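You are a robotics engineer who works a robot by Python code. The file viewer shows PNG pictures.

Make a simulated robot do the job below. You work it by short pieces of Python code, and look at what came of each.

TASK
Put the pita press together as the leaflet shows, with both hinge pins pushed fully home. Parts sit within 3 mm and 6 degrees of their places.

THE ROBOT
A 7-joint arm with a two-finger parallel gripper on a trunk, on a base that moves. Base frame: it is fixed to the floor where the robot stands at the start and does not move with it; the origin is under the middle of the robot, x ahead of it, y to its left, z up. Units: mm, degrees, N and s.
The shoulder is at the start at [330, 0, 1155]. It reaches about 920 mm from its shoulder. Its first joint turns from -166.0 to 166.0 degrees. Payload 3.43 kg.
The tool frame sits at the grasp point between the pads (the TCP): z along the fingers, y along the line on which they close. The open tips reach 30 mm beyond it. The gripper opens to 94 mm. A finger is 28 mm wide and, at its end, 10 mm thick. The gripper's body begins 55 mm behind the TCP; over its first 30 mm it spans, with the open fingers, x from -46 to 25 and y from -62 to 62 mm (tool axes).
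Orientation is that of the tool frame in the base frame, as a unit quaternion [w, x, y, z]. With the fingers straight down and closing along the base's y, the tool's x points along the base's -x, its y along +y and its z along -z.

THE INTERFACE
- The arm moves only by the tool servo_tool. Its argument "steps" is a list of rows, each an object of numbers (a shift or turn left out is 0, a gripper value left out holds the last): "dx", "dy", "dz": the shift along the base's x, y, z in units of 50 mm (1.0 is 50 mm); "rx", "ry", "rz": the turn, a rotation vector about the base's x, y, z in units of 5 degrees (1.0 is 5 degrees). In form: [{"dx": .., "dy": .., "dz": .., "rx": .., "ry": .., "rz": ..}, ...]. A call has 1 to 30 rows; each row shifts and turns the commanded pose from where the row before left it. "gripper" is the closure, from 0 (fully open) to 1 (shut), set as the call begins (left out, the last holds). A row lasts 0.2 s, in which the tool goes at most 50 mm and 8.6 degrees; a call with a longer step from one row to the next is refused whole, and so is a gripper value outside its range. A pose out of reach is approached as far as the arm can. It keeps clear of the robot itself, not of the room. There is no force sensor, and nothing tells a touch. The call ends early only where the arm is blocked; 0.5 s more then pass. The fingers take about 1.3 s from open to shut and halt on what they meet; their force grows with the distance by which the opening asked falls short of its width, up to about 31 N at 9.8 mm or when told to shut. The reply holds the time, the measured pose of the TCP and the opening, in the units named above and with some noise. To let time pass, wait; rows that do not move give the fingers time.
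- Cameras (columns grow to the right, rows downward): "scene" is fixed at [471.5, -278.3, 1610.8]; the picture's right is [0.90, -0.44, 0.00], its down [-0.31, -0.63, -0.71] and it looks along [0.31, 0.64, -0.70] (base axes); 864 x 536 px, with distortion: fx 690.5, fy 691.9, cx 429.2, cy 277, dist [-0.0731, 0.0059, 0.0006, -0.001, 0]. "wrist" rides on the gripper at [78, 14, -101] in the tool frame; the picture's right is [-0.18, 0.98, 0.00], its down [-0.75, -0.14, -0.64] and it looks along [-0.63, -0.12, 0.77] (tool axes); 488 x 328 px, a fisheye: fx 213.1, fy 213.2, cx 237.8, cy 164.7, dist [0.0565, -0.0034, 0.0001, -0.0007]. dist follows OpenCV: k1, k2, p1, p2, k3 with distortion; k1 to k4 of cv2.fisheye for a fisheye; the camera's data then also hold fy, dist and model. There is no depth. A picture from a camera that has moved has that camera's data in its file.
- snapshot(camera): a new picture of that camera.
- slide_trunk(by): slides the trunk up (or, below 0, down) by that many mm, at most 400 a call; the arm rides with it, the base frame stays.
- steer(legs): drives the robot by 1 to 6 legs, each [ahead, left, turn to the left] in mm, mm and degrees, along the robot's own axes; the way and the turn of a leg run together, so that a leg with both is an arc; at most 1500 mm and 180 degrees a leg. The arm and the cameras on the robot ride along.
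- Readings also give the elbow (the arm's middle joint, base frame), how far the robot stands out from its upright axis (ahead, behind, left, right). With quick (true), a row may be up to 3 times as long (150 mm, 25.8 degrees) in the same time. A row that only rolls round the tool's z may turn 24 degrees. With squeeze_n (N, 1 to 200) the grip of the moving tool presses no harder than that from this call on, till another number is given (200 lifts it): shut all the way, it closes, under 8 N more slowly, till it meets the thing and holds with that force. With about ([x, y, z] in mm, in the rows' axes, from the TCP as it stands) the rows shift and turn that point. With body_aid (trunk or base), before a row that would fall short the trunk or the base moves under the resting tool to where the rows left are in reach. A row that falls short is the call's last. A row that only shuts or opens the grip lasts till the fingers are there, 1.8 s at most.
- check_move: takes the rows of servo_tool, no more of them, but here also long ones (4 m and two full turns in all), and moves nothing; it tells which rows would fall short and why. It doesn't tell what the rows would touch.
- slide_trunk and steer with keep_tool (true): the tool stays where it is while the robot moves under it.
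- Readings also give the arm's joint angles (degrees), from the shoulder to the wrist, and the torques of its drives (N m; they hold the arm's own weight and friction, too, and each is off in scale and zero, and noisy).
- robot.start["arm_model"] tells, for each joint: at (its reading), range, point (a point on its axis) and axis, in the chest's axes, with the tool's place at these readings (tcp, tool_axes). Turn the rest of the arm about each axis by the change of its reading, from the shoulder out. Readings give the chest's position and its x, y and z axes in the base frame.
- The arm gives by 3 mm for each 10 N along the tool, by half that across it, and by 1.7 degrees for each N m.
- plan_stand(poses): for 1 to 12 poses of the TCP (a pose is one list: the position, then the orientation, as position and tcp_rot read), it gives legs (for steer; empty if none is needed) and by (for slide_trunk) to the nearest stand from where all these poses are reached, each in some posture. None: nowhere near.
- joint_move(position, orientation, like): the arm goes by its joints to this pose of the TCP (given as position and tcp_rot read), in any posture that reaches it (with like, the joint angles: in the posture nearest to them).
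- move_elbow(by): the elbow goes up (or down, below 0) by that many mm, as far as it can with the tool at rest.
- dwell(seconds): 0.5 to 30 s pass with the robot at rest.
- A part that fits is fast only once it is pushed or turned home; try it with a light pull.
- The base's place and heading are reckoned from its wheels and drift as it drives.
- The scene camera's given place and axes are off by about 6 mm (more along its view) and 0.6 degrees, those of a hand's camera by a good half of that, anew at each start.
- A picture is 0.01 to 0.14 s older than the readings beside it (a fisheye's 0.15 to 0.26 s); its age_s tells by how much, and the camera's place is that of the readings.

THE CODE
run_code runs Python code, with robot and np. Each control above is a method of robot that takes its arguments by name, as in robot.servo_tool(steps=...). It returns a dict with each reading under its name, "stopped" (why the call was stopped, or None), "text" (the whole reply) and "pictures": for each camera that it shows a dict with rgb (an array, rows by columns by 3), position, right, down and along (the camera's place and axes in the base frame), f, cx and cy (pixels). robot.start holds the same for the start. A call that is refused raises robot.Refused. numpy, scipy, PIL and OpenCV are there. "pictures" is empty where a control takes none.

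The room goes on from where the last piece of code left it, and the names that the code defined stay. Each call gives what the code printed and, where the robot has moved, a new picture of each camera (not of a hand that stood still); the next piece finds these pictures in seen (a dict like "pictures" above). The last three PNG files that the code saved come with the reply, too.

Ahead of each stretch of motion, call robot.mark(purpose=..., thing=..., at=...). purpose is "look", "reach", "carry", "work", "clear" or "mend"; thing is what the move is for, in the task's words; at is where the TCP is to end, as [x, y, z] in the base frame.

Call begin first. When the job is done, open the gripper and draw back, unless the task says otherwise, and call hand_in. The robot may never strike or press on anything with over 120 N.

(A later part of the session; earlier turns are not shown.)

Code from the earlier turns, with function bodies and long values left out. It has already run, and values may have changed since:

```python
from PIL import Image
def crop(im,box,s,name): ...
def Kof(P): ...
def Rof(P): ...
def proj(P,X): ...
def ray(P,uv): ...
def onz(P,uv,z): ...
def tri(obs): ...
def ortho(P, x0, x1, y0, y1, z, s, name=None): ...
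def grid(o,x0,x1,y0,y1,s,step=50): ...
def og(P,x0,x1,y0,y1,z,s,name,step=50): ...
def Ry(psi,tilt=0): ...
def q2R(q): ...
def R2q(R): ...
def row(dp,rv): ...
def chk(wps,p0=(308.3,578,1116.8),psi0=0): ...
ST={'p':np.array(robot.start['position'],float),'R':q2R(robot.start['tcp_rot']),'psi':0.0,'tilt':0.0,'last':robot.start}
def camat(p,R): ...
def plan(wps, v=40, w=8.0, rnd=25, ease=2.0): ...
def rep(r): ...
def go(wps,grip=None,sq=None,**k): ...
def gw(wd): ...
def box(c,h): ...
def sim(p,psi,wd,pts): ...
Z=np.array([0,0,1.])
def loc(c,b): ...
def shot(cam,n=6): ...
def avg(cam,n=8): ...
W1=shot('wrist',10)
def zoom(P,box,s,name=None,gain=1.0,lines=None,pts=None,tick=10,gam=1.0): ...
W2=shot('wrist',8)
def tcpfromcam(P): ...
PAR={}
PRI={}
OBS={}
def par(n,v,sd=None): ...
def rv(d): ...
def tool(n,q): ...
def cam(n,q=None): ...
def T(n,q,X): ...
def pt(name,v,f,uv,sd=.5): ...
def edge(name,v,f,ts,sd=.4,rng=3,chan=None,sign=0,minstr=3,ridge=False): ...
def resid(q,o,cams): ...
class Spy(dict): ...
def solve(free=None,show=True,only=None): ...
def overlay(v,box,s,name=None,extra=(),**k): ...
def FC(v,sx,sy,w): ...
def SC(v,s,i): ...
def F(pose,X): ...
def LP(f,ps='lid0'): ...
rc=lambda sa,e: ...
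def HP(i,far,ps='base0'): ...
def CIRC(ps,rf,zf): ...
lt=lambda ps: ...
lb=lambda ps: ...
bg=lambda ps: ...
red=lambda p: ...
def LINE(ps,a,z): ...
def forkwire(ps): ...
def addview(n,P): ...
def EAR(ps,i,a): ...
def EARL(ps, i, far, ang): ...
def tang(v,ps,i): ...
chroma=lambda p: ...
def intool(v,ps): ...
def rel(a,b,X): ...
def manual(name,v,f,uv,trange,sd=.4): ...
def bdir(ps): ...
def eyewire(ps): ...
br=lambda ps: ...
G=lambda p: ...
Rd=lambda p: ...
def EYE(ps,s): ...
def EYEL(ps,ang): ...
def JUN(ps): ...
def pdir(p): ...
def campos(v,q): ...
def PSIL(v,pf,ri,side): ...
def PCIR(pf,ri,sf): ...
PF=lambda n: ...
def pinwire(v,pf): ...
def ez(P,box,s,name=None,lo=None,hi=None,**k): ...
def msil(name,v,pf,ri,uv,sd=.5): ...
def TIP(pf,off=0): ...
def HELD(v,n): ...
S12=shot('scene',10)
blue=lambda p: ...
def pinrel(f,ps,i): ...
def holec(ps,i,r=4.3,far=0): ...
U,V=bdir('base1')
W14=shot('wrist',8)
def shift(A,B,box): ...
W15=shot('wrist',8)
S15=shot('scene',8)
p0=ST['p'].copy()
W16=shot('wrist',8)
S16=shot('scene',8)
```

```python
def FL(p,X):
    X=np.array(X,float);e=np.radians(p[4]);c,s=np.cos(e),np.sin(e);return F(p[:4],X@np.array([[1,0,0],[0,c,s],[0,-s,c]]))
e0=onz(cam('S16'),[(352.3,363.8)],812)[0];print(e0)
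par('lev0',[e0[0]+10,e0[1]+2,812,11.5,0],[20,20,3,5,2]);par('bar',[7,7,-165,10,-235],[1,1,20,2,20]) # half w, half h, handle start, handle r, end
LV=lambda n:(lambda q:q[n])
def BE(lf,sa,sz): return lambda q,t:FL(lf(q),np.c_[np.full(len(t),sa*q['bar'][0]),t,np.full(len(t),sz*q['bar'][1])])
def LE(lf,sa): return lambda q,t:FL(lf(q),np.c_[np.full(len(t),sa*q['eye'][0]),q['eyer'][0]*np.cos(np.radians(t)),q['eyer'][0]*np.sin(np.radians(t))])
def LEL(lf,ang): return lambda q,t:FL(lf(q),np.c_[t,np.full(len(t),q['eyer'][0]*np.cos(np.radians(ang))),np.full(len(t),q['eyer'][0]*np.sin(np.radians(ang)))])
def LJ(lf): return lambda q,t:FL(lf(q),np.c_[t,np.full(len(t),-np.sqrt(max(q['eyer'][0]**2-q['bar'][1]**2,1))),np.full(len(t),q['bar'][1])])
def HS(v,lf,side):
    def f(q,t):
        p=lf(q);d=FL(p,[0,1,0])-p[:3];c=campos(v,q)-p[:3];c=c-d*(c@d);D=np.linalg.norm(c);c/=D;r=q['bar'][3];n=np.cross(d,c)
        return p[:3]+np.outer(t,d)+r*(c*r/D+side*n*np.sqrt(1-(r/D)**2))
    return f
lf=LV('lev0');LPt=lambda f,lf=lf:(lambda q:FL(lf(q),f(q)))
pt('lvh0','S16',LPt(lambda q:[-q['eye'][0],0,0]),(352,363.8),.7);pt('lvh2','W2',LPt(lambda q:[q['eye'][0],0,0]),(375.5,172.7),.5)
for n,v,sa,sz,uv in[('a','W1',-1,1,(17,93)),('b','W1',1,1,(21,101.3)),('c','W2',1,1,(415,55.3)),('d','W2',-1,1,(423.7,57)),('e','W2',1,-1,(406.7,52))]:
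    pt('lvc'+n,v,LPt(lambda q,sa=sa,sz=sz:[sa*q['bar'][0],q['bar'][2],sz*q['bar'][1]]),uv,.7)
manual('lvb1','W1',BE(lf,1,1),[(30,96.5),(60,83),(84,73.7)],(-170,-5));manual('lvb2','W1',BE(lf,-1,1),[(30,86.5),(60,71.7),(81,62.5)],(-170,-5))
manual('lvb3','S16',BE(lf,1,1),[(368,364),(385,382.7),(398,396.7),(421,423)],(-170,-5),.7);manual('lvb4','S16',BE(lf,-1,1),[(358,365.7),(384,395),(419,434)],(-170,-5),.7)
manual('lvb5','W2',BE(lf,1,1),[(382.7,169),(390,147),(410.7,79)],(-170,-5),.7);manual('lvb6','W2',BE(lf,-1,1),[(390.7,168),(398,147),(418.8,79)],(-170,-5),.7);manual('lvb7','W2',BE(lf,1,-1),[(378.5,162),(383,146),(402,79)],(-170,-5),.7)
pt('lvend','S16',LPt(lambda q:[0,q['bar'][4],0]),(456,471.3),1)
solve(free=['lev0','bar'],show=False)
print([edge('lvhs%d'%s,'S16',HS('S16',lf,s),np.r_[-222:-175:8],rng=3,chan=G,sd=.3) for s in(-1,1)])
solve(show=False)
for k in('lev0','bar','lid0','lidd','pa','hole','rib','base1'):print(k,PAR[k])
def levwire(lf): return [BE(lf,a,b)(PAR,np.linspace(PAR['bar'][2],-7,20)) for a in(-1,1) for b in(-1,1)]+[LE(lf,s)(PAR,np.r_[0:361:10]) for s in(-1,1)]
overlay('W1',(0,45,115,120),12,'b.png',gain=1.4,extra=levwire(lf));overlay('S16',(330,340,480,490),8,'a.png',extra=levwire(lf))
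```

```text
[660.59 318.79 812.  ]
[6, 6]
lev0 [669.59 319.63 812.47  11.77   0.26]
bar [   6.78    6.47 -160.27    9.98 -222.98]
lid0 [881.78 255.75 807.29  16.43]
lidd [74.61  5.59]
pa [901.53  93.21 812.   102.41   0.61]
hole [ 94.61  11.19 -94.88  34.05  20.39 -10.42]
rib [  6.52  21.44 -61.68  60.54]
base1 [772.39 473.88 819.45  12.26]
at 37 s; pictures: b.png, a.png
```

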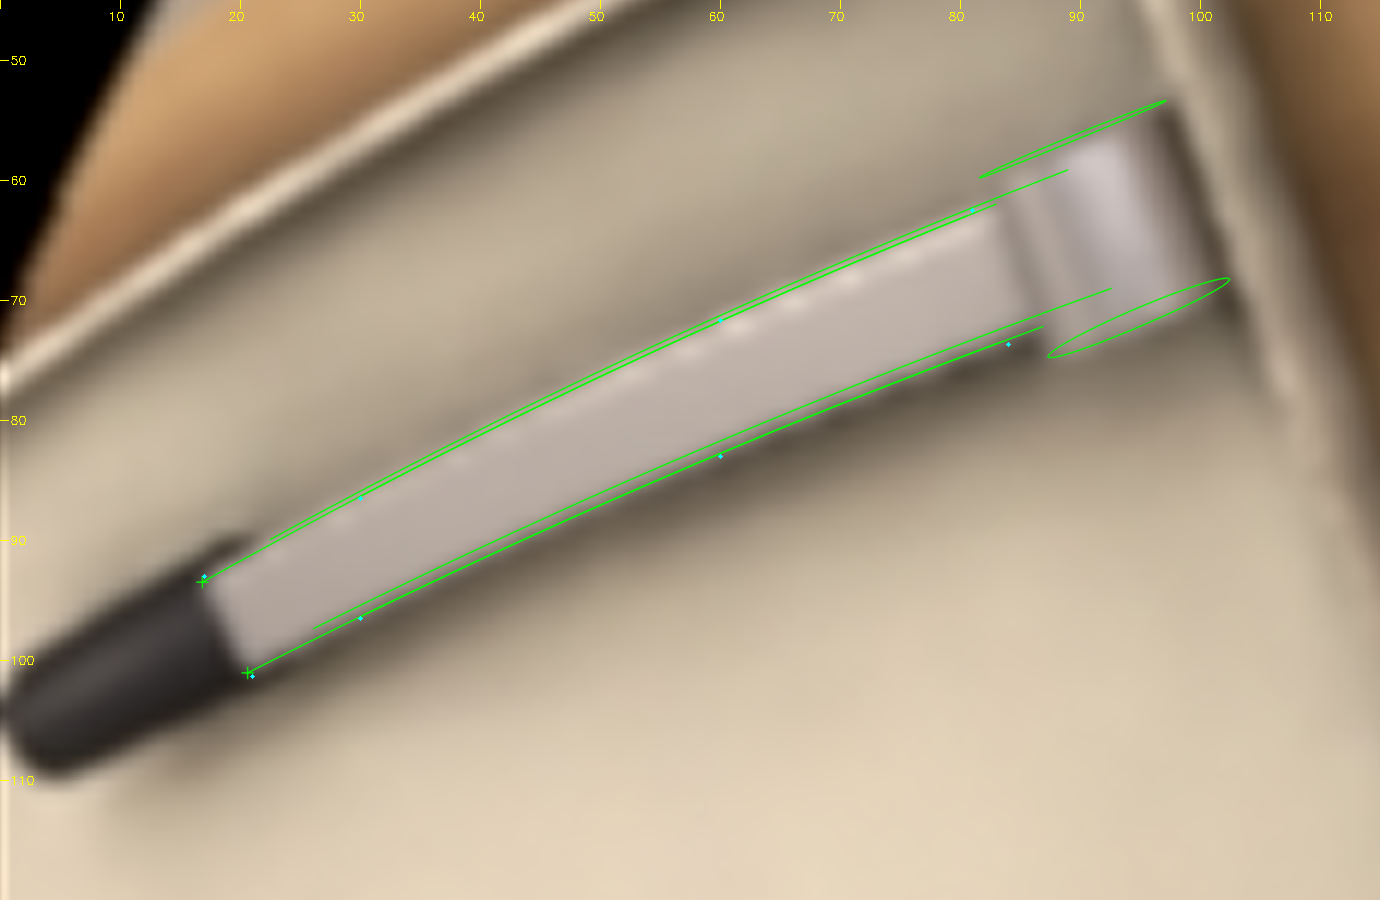

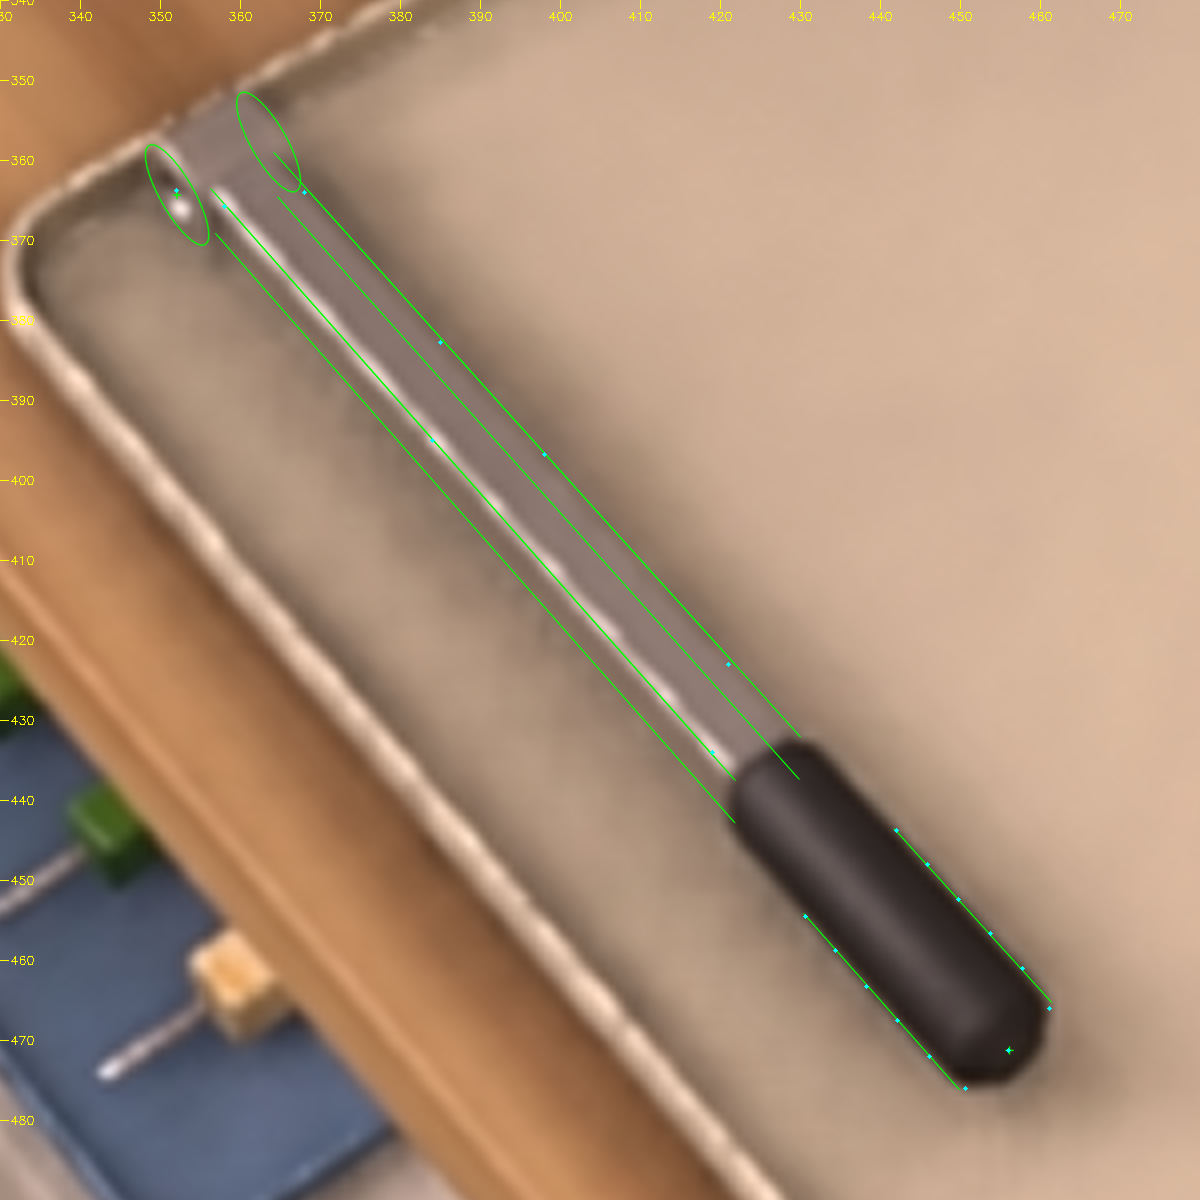

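```python
g=FL(PAR['lev0'],[0,-75,0]);ps=PAR['lev0'][3]-90;p0=ST['p'].copy()
robot.mark(purpose="clear",thing="first hinge pin",at=(p0-25*U+50*Z).tolist())
r=robot.servo_tool(steps=[{}],gripper=gw(26));ST['last']=r;rep(r)
W17=shot('wrist',8);addview('W17',W17)
robot.mark(purpose="reach",thing="lever of the pita press",at=[g[0],g[1],837])
r=go([(*(p0-18*U+14*Z),ST['psi']),(*(p0-35*U-25*V+65*Z),ST['psi']-8),(g[0]-4,g[1]+30,905,ps+8),(g[0],g[1],868,ps)],v=40,w=8.3,ease=1.5)
W18=shot('wrist',8);S18=shot('scene',10);addview('W18',W18);addview('S18',S18)
overlay('W18',(150,0,310,200),6,'a.png',gain=1.2,extra=levwire(lf))
zoom(W17,(200,120,270,200),14,'b.png',gain=1.7)
zoom(S18,(310,205,450,335),9,'c.png',gain=1.3)
```

```text
t 37.8 stop None pos [715.7, 558.4, 853.1] err [ 1.78 -0.71 -0.26] roterr [-0.01  0.11 -0.07] w 25.6
  q [-73.4, 78.5, 74.7, 27.6, -71.1, -86.7, 34.7] tq [-1.8, 23.18, -8.15, -0.22, -1.0, 0.16, 0.4] elbow [470.0, 338.6, 1091.0] chest [330.7, 1.1, 1153.6] [0.4, 3.2, -0.3]
t 41.0 stop None pos [683.5, 249.3, 869.5] err [-1.39  3.09  1.5 ] roterr [ 0.06  0.25 -0.07] w 25.6
  q [-89.3, 74.1, 88.6, 104.5, -74.8, -95.4, 63.9] tq [-2.05, 15.35, -14.29, -0.13, -1.01, 0.17, 0.34] elbow [369.0, 356.0, 1056.2] chest [332.1, 1.2, 1155.0] [0.4, 3.2, -0.3]
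at 41 s; pictures: scene, wrist, a.png, b.png, c.png
```

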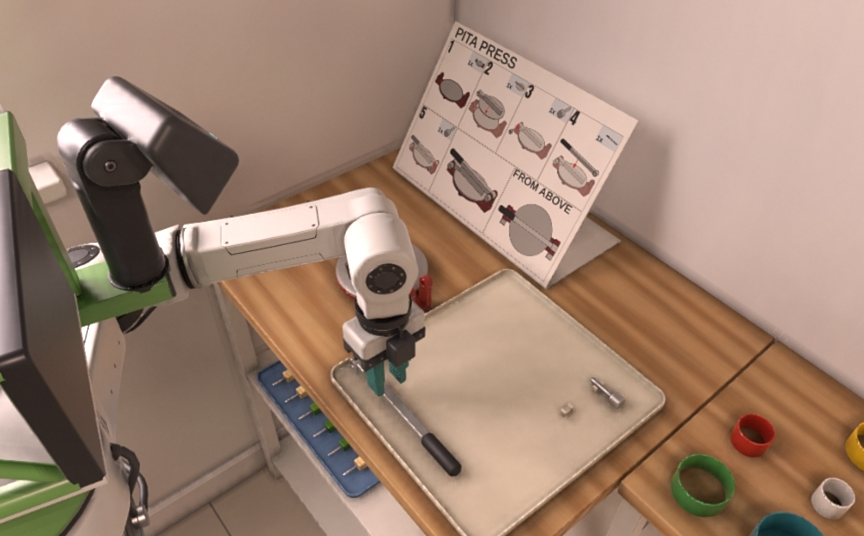

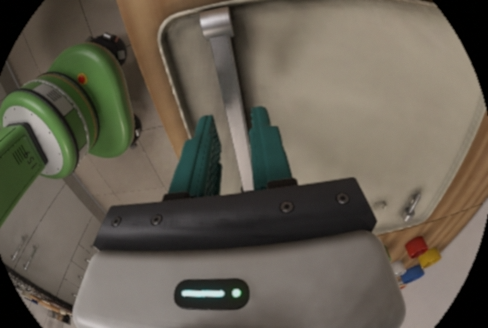

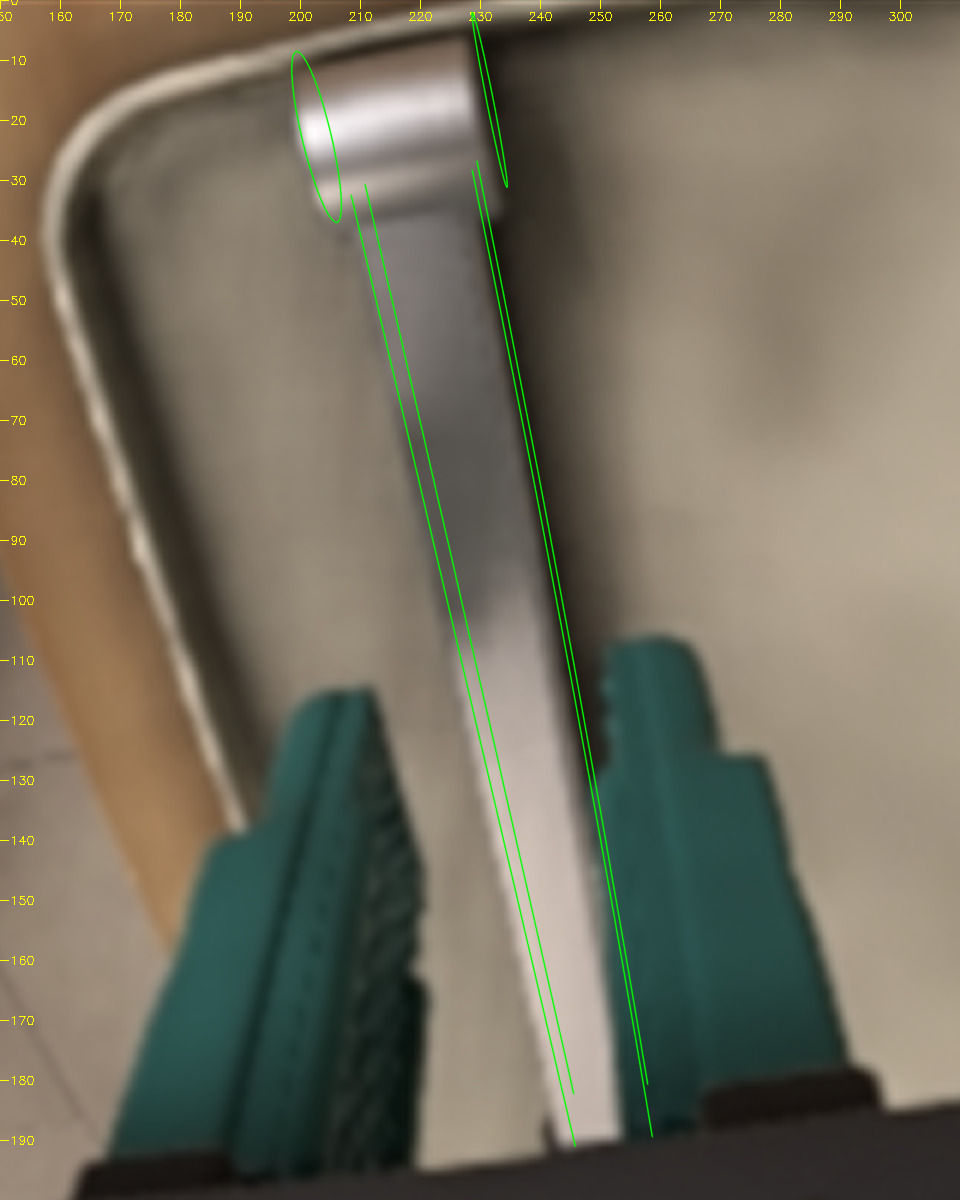

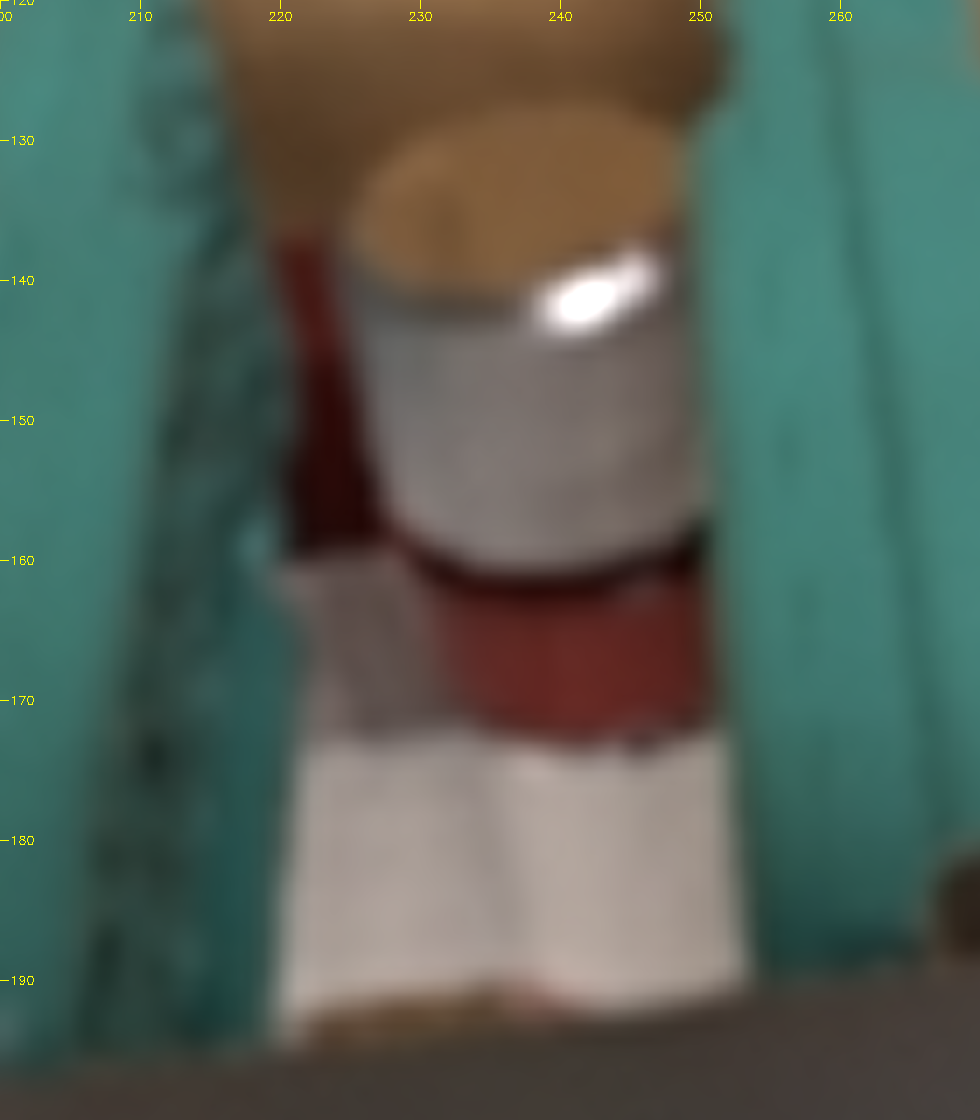

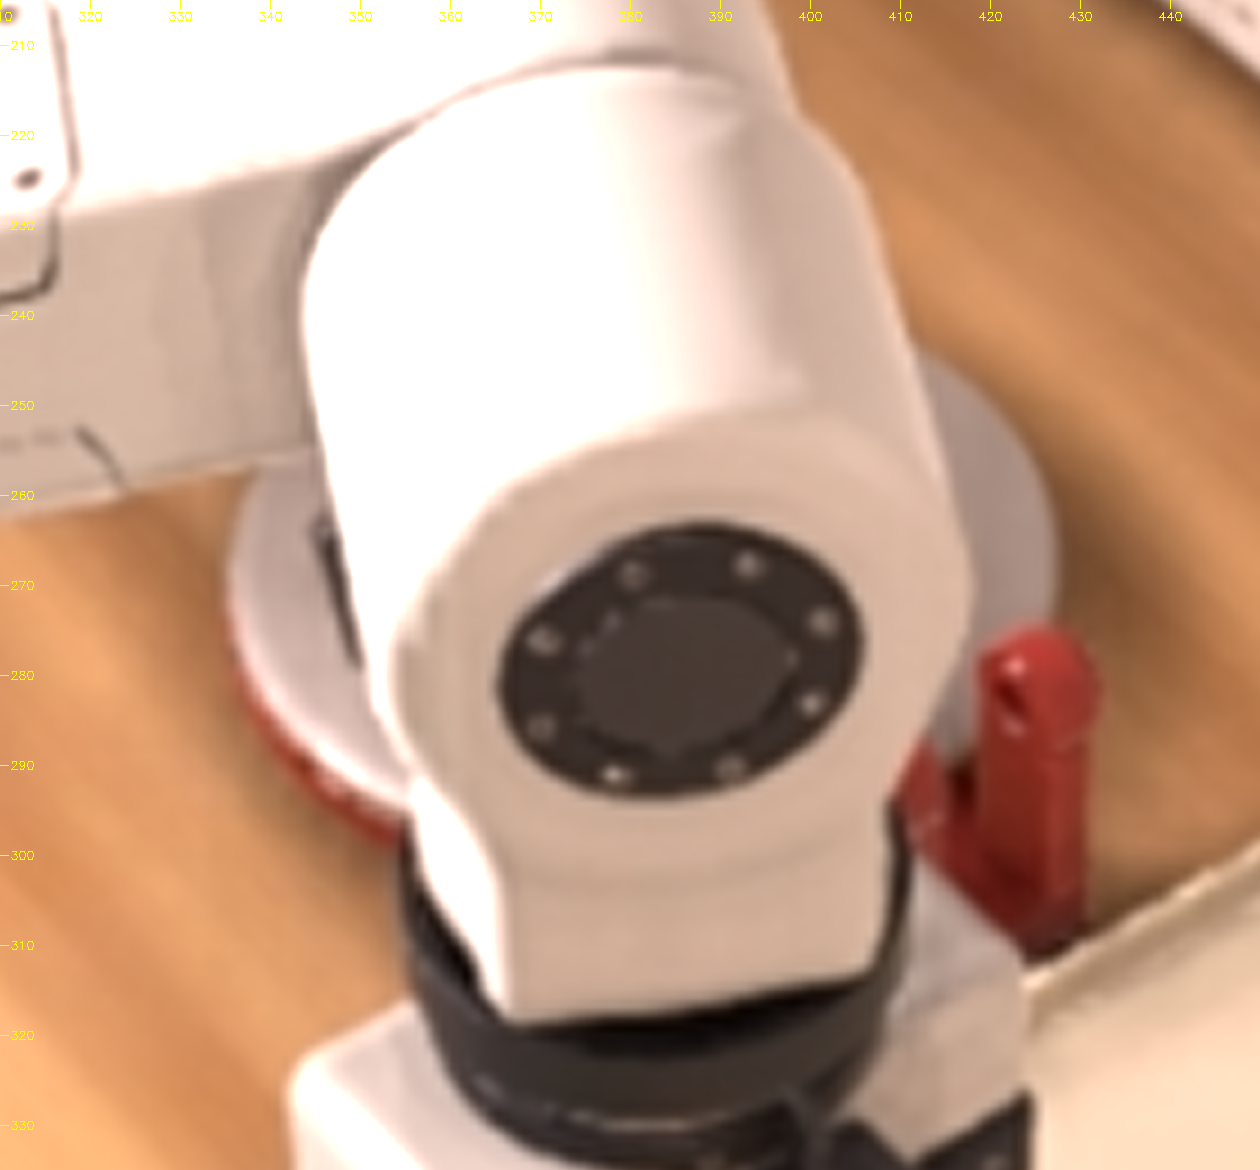

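```python
Image.fromarray(np.hstack([ez(W18,(190,0,245,60),14,lo=20,hi=170),ez(W18,(215,130,270,190),14,lo=20,hi=220)])).save('b.png')
PRI['v_W18']=(np.zeros(6),np.array([1.5,1.5,1,.15,.15,.15]))
for rg in (4,2):
    print(edge('lv18a','W18',BE(lf,-1,1),np.r_[-135:-90:6],rng=rg,chan=G),edge('lv18a2','W18',BE(lf,-1,1),np.r_[-65:-30:6],rng=rg,chan=G,minstr=1.5),edge('lv18b','W18',BE(lf,1,0),np.r_[-85:-18:6],rng=rg,chan=G,sd=.6),
      edge('lv18e','W18',LE(lf,-1),np.r_[60:150:15],rng=min(rg,2),chan=G))
    manual('lv18f','W18',LEL(lf,3),[(203,11.3),(213,8.6),(224,6.4)],(-10,10),.5)
    manual('lv18r','W18',LE(lf,1),[(228.3,10),(229.7,17),(231,24)],(0,180),.5)
    solve(show=False)
for k in('lev0','bar','v_W18'):print(k,PAR[k])
p,R=tool('W18',PAR);print(p,ST['p'],(PAR['lev0'][:3]-p)@R,(FL(PAR['lev0'],[0,-75,0])-p)@R,np.degrees(np.arctan2(-R[1,0],-R[0,0])))
overlay('W18',(170,0,290,200),7,'a.png',gain=1.2,extra=levwire(lf))
```

```text
8 6 12 6
8 6 12 6
lev0 [669.67 319.58 811.68  11.6   -0.07]
bar [   6.81    6.62 -160.49    9.99 -223.36]
v_W18 [ 0.92  1.74  1.36  0.08 -0.02  0.23]
[684.52 250.99 869.87] [684.89 246.21 868.  ] [69.87 -0.01 58.57] [-5.13 -0.68 58.08] -77.89229020941951
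at 41 s; pictures: b.png, a.png
```

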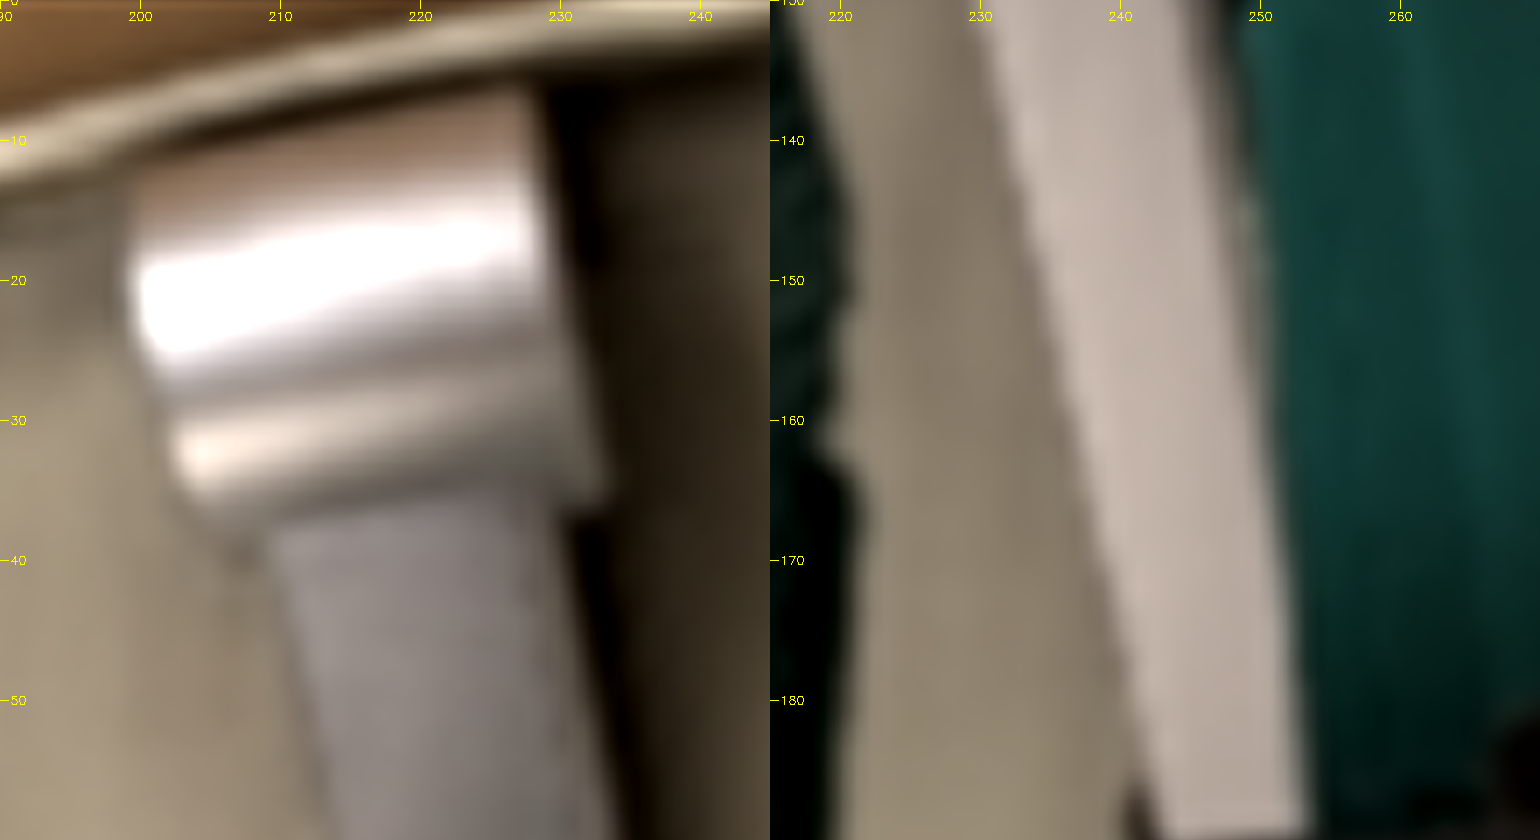

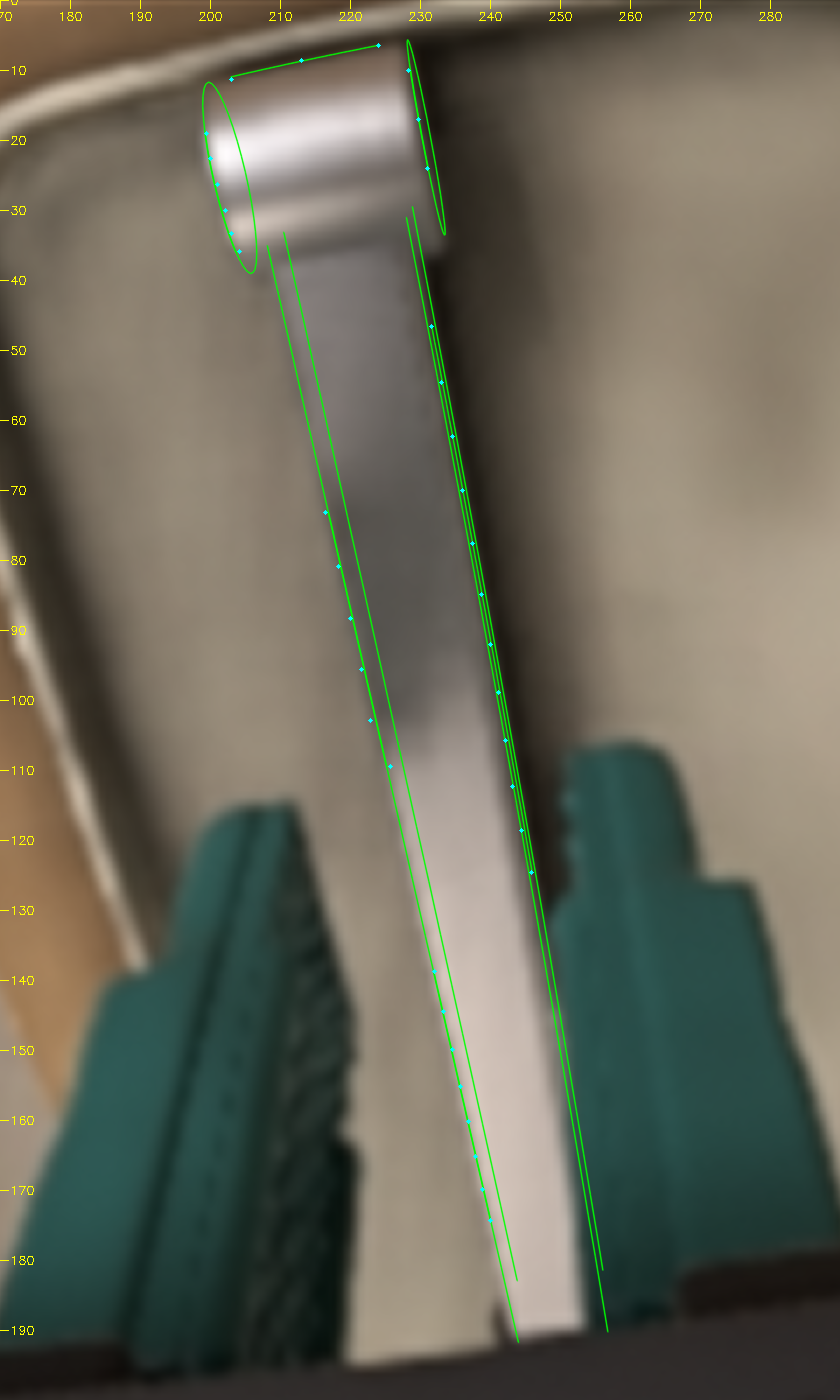

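```python
ST['p']=np.array([684.1,250.2,869.7])
Rm=Ry(ST['psi']).as_matrix();g=ST['p']+Rm@np.array([-4,-.65,33.0]);ps=ST['psi']-.45
r=go([(g[0],g[1],857,ps),(*g,ps)],v=16,ease=1.5)
r=robot.servo_tool(steps=[{}],gripper=1.0);ST['last']=r;rep(r)
W19=shot('wrist',10);S19=shot('scene',8);addview('W19',W19);addview('S19',S19)
print(W19['T'][0])
overlay('W19',(170,0,290,200),7,'a.png',gain=1.2,extra=levwire(lf));zoom(S19,(330,330,480,490),7,'c.png',gain=1.2)
```

```text
t 42.1 stop None pos [683.9, 242.2, 834.4] err [-0.38 -3.95 -2.3 ] roterr [ 0.16  0.02 -0.12] w 25.6
  q [-89.1, 71.2, 91.4, 103.4, -71.3, -93.1, 64.7] tq [-1.63, 15.34, -13.81, 0.56, -0.93, 0.21, 0.34] elbow [374.5, 347.7, 1035.9] chest [332.1, 1.1, 1155.0] [0.4, 3.2, -0.3]
t 42.9 stop None pos [684.8, 242.4, 835.2] err [ 0.52 -3.75 -1.5 ] roterr [ 0.16  0.02 -0.12] w 13.6
  q [-89.1, 71.3, 91.4, 103.4, -71.4, -93.2, 64.7] tq [-1.68, 15.46, -13.72, 0.21, -0.93, 0.18, 0.36] elbow [374.5, 347.7, 1035.9] chest [332.1, 1.2, 1155.0] [0.4, 3.2, -0.3]
[685.69 241.33 835.49]
at 43 s; pictures: scene, wrist, a.png, c.png
```

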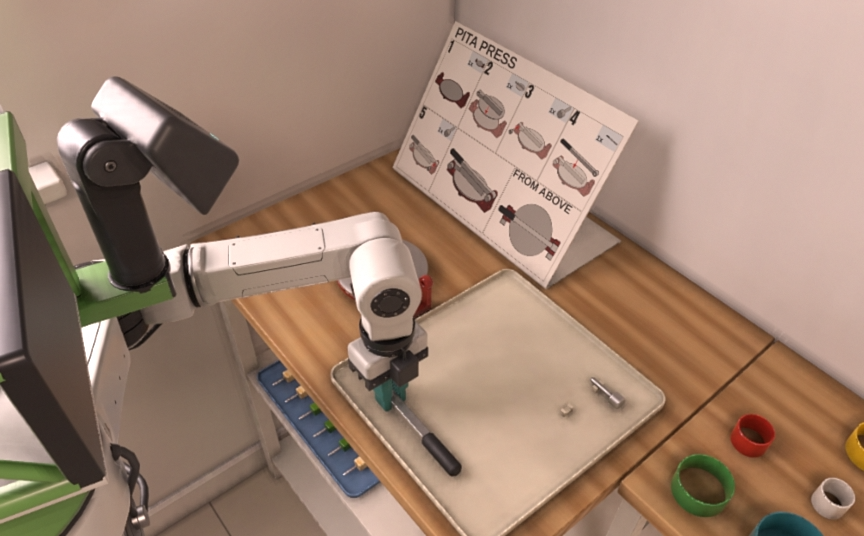

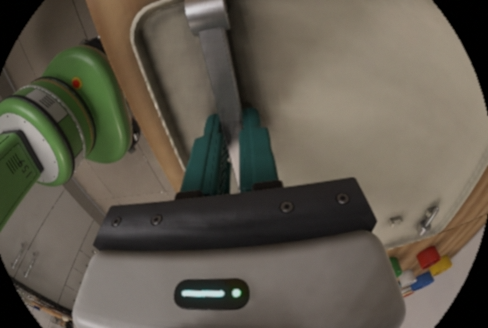

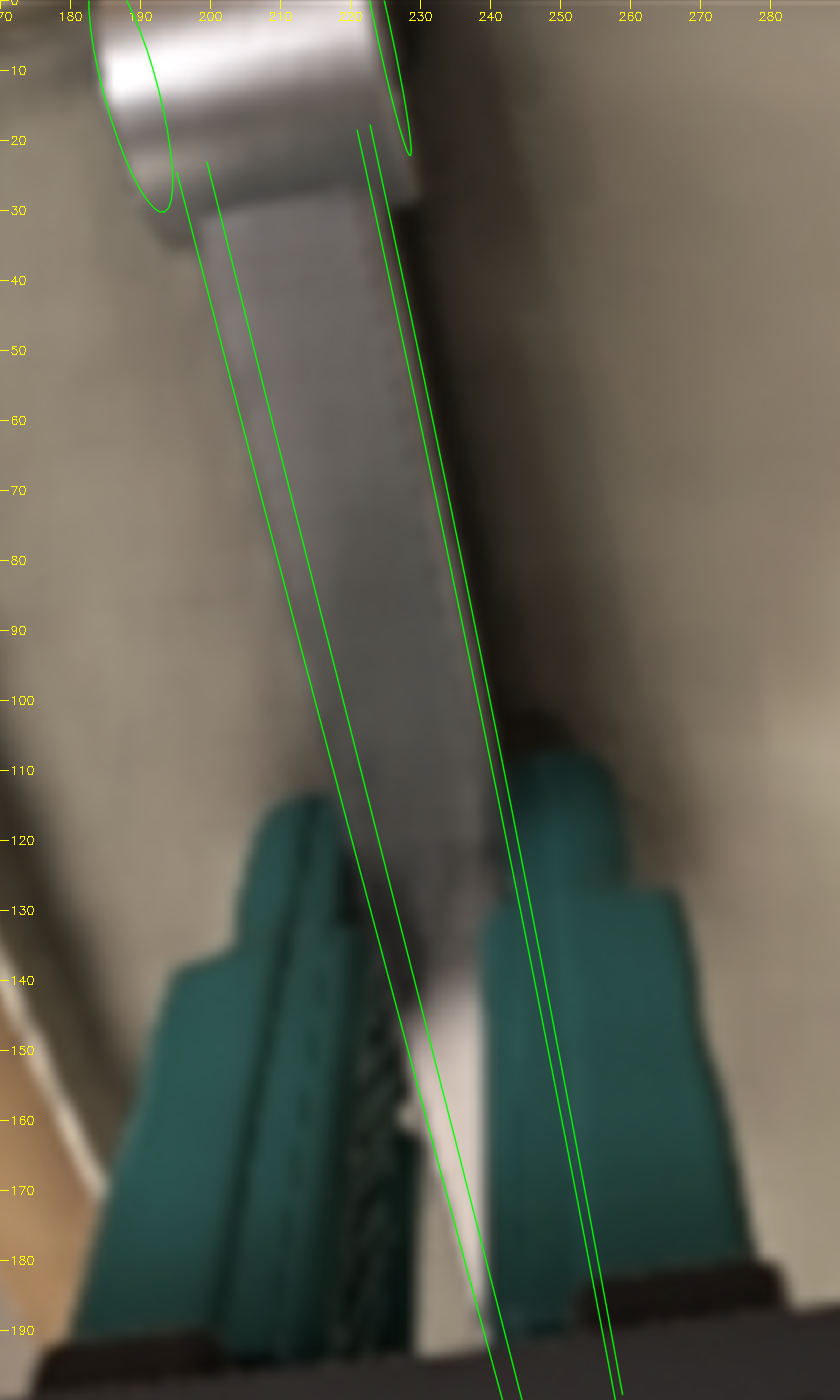

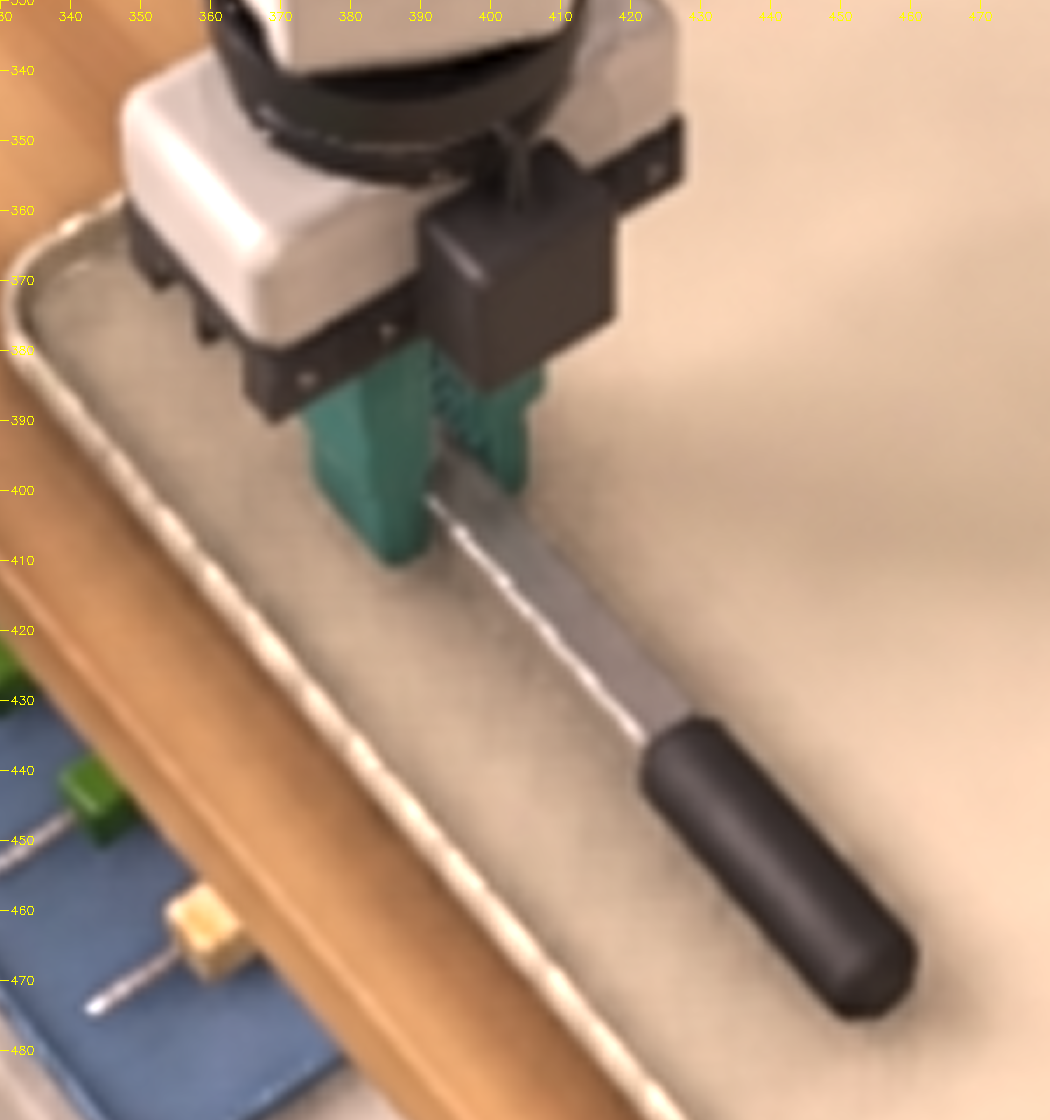

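```python
ST['p']=ST['p']-np.array([-.79,3.99,1.7]);print(ST['p'])
par('ler',[11],1)
def LE(lf,sa): return lambda q,t:FL(lf(q),np.c_[np.full(len(t),sa*q['eye'][0]),q['ler'][0]*np.cos(np.radians(t)),q['ler'][0]*np.sin(np.radians(t))])
def LEL(lf,ang): return lambda q,t:FL(lf(q),np.c_[t,np.full(len(t),q['ler'][0]*np.cos(np.radians(ang))),np.full(len(t),q['ler'][0]*np.sin(np.radians(ang)))])
def LJ(lf): return lambda q,t:FL(lf(q),np.c_[t,np.full(len(t),-np.sqrt(max(q['ler'][0]**2-q['bar'][1]**2,1))),np.full(len(t),q['bar'][1])])
manual('lv18f','W18',LEL(lf,3),[(203,11.3),(213,8.6),(224,6.4)],(-10,10),.4);manual('lv18r','W18',LE(lf,1),[(228.3,10),(229.7,17),(231,24)],(0,180),.5)
manual('lv18j','W18',LJ(lf),[(211,37.4),(218,36),(225,34.7)],(-10,10),.5);manual('lv18n','W18',LEL(lf,176),[(231.5,36.8),(206.5,40.5)],(-10,10),.6)
edge('lv18e','W18',LE(lf,-1),np.r_[60:150:15],rng=2,chan=G)
# lever in hand: eye (x,y,z), yaw, pitch ; lever's +b = tool +x
def LH(v,n):
    def f(q):
        h=q[n];p,R=tool(v,q);y,e=np.radians(h[3]),np.radians(h[4]);d=R@np.array([np.cos(y)*np.cos(e),-np.sin(y)*np.cos(e),-np.sin(e)])
        return np.r_[p+R@h[:3],np.degrees(np.arctan2(d[1],d[0]))-90,np.degrees(np.arcsin(d[2]))]
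    return f
par('hl',[78,0,23.7,0,0],[5,2,3,1,1]);lh=LH('W19','hl')
OBS['hl_same']=('x',None,lambda q:lh(q)-q['lev0'],None,np.array([.7,.7,.3,.4,.2]))
OBS['hl_c']=('x',None,lambda q:q['hl'][1]+q['hl'][0]*np.radians(q['hl'][3]),None,.3)
manual('lv19j','W19',LJ(lh),[(200,31),(210,28.6),(219,26.7)],(-10,10),.5);manual('lv19n','W19',LEL(lh,176),[(194.5,35.6),(228,29.5)],(-10,10),.5)
solve(free=['hl','v_W19','ler'],show=False)
for rg in(2.5,1.5):
    print(edge('lv19e','W19',LE(lh,-1),np.r_[90:160:12],rng=rg,chan=G),edge('lv19r','W19',LE(lh,1),np.r_[100:175:12],rng=rg,chan=G),edge('lv19a','W19',BE(lh,-1,1),np.r_[-60:-12:6,-125:-100:6],rng=rg,chan=G,minstr=1),edge('lv19b','W19',BE(lh,1,0),np.r_[-55:-14:6],rng=rg,chan=G,sd=.6),
      [edge('lv19h%d'%s,'S19',HS('S19',lh,s),np.r_[-215:-175:8],rng=rg,chan=G,sd=.3) for s in(-1,1)])
    solve(show=False)
for k in('lev0','bar','ler','hl','v_W18','v_W19','eye'):print(k,PAR[k])
Image.fromarray(np.hstack([overlay('W19',(175,0,245,70),11,gain=1.5,extra=levwire(lh)),overlay('W18',(180,0,250,70),11,gain=1.5,extra=levwire(lf))])).save('a.png')
```

```text
[685.07 242.16 835.  ]
5 7 12 7 [5, 5]
6 6 13 7 [5, 5]
lev0 [669.83 318.48 812.22  11.57   0.09]
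bar [   6.89    6.69 -159.85   10.04 -222.43]
ler [10.6]
hl [77.26  0.24 23.03 -0.06 -0.2 ]
v_W18 [ 0.88  1.23  1.8   0.07 -0.03  0.19]
v_W19 [ 0.17  0.98 -0.37  0.   -0.05  0.12]
eye [  9.86 -96.04   6.28  11.  ]
at 43 s; pictures: a.png
```

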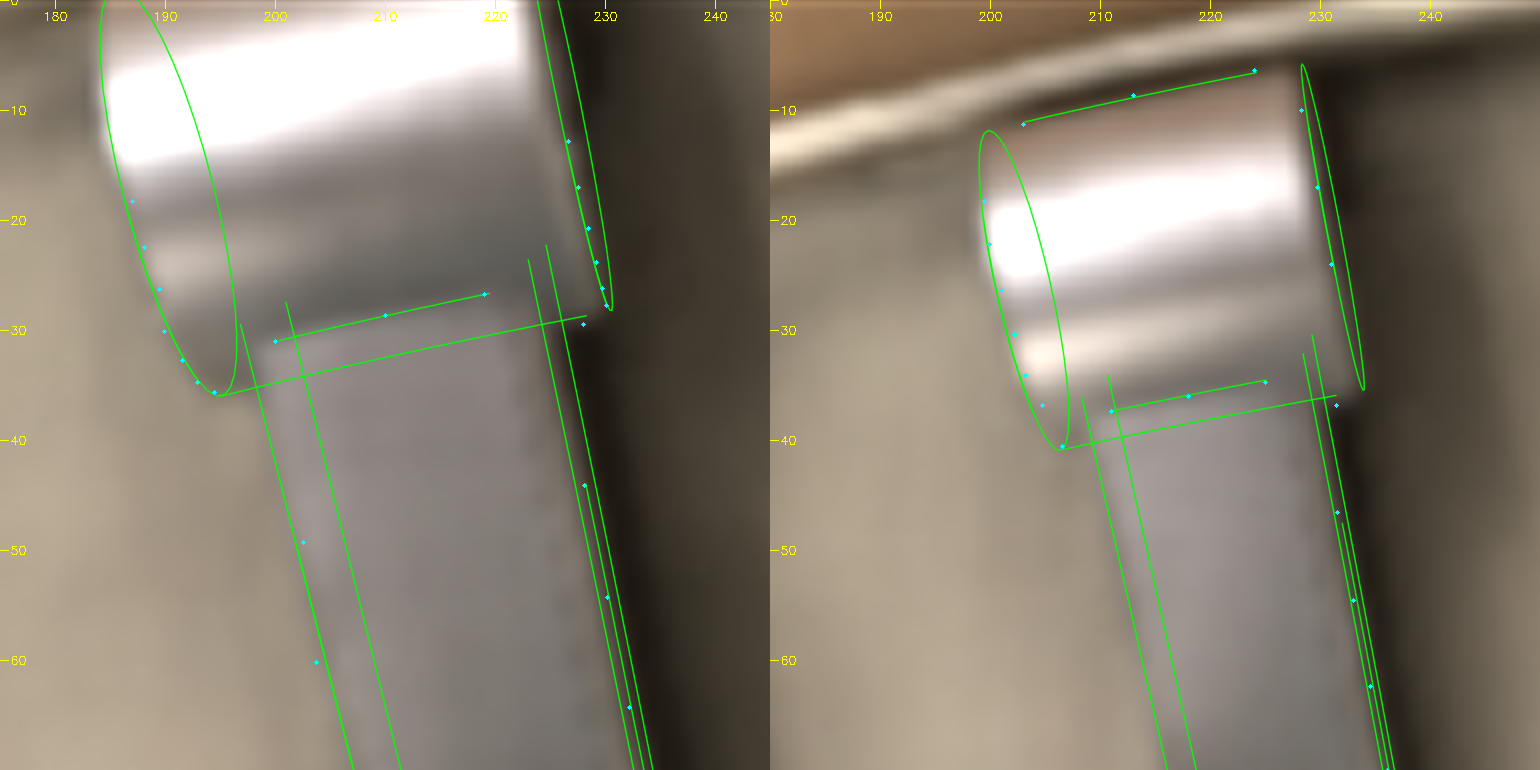

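```python
par('base2',PAR['base1']+np.r_[.5*U[:2],0,-.33],[1,1,1,.4]);OBS['b2z']=('x',None,lambda q:q['base2'][2]-q['base1'][2],None,.05)
U,V=bdir('base2');h=PAR['hole'];hl=PAR['hl']
gf=F(PAR['base2'],[0,h[2]+hl[0],h[3]+hl[2]]);ps=PAR['base2'][3]+90;print(gf,ps)
robot.mark(purpose="carry",thing="lever of the pita press",at=gf.tolist())
p0=ST['p'].copy()
r=go([(p0[0],p0[1]-1,875,ST['psi']),(695,265,925,-55),(gf[0]-4,gf[1]-12,930,ps-8),(gf[0],gf[1],920,ps),(gf[0],gf[1],gf[2]+25,ps)],v=30,w=8.3,ease=1.5)
W20=shot('wrist',10);S20=shot('scene',10);addview('W20',W20);addview('S20',S20)
print(W20['T'][0])
lh=LH('W20','hl')
overlay('W20',(150,0,300,130),9,'a.png',gain=1.4,extra=levwire(lh)+forkwire('base2'));overlay('S20',(310,180,460,330),9,'c.png',gain=1.2,extra=levwire(lh))
```

```text
[776.48 456.6  876.74] 102.023354733571
t 48.6 stop None pos [777.4, 456.6, 904.3] err [0.92 0.   2.56] roterr [ 0.12 -0.39  0.32] w 13.5
  q [-73.9, 78.3, 73.1, 51.3, -70.3, -95.1, -76.8] tq [-1.62, 22.05, -12.04, 0.73, -1.01, 0.21, 0.41] elbow [467.8, 338.6, 1088.9] chest [329.2, 0.4, 1154.3] [0.4, 3.2, -0.3]
[776.2  457.09 902.23]
at 49 s; pictures: scene, wrist, a.png, c.png
```

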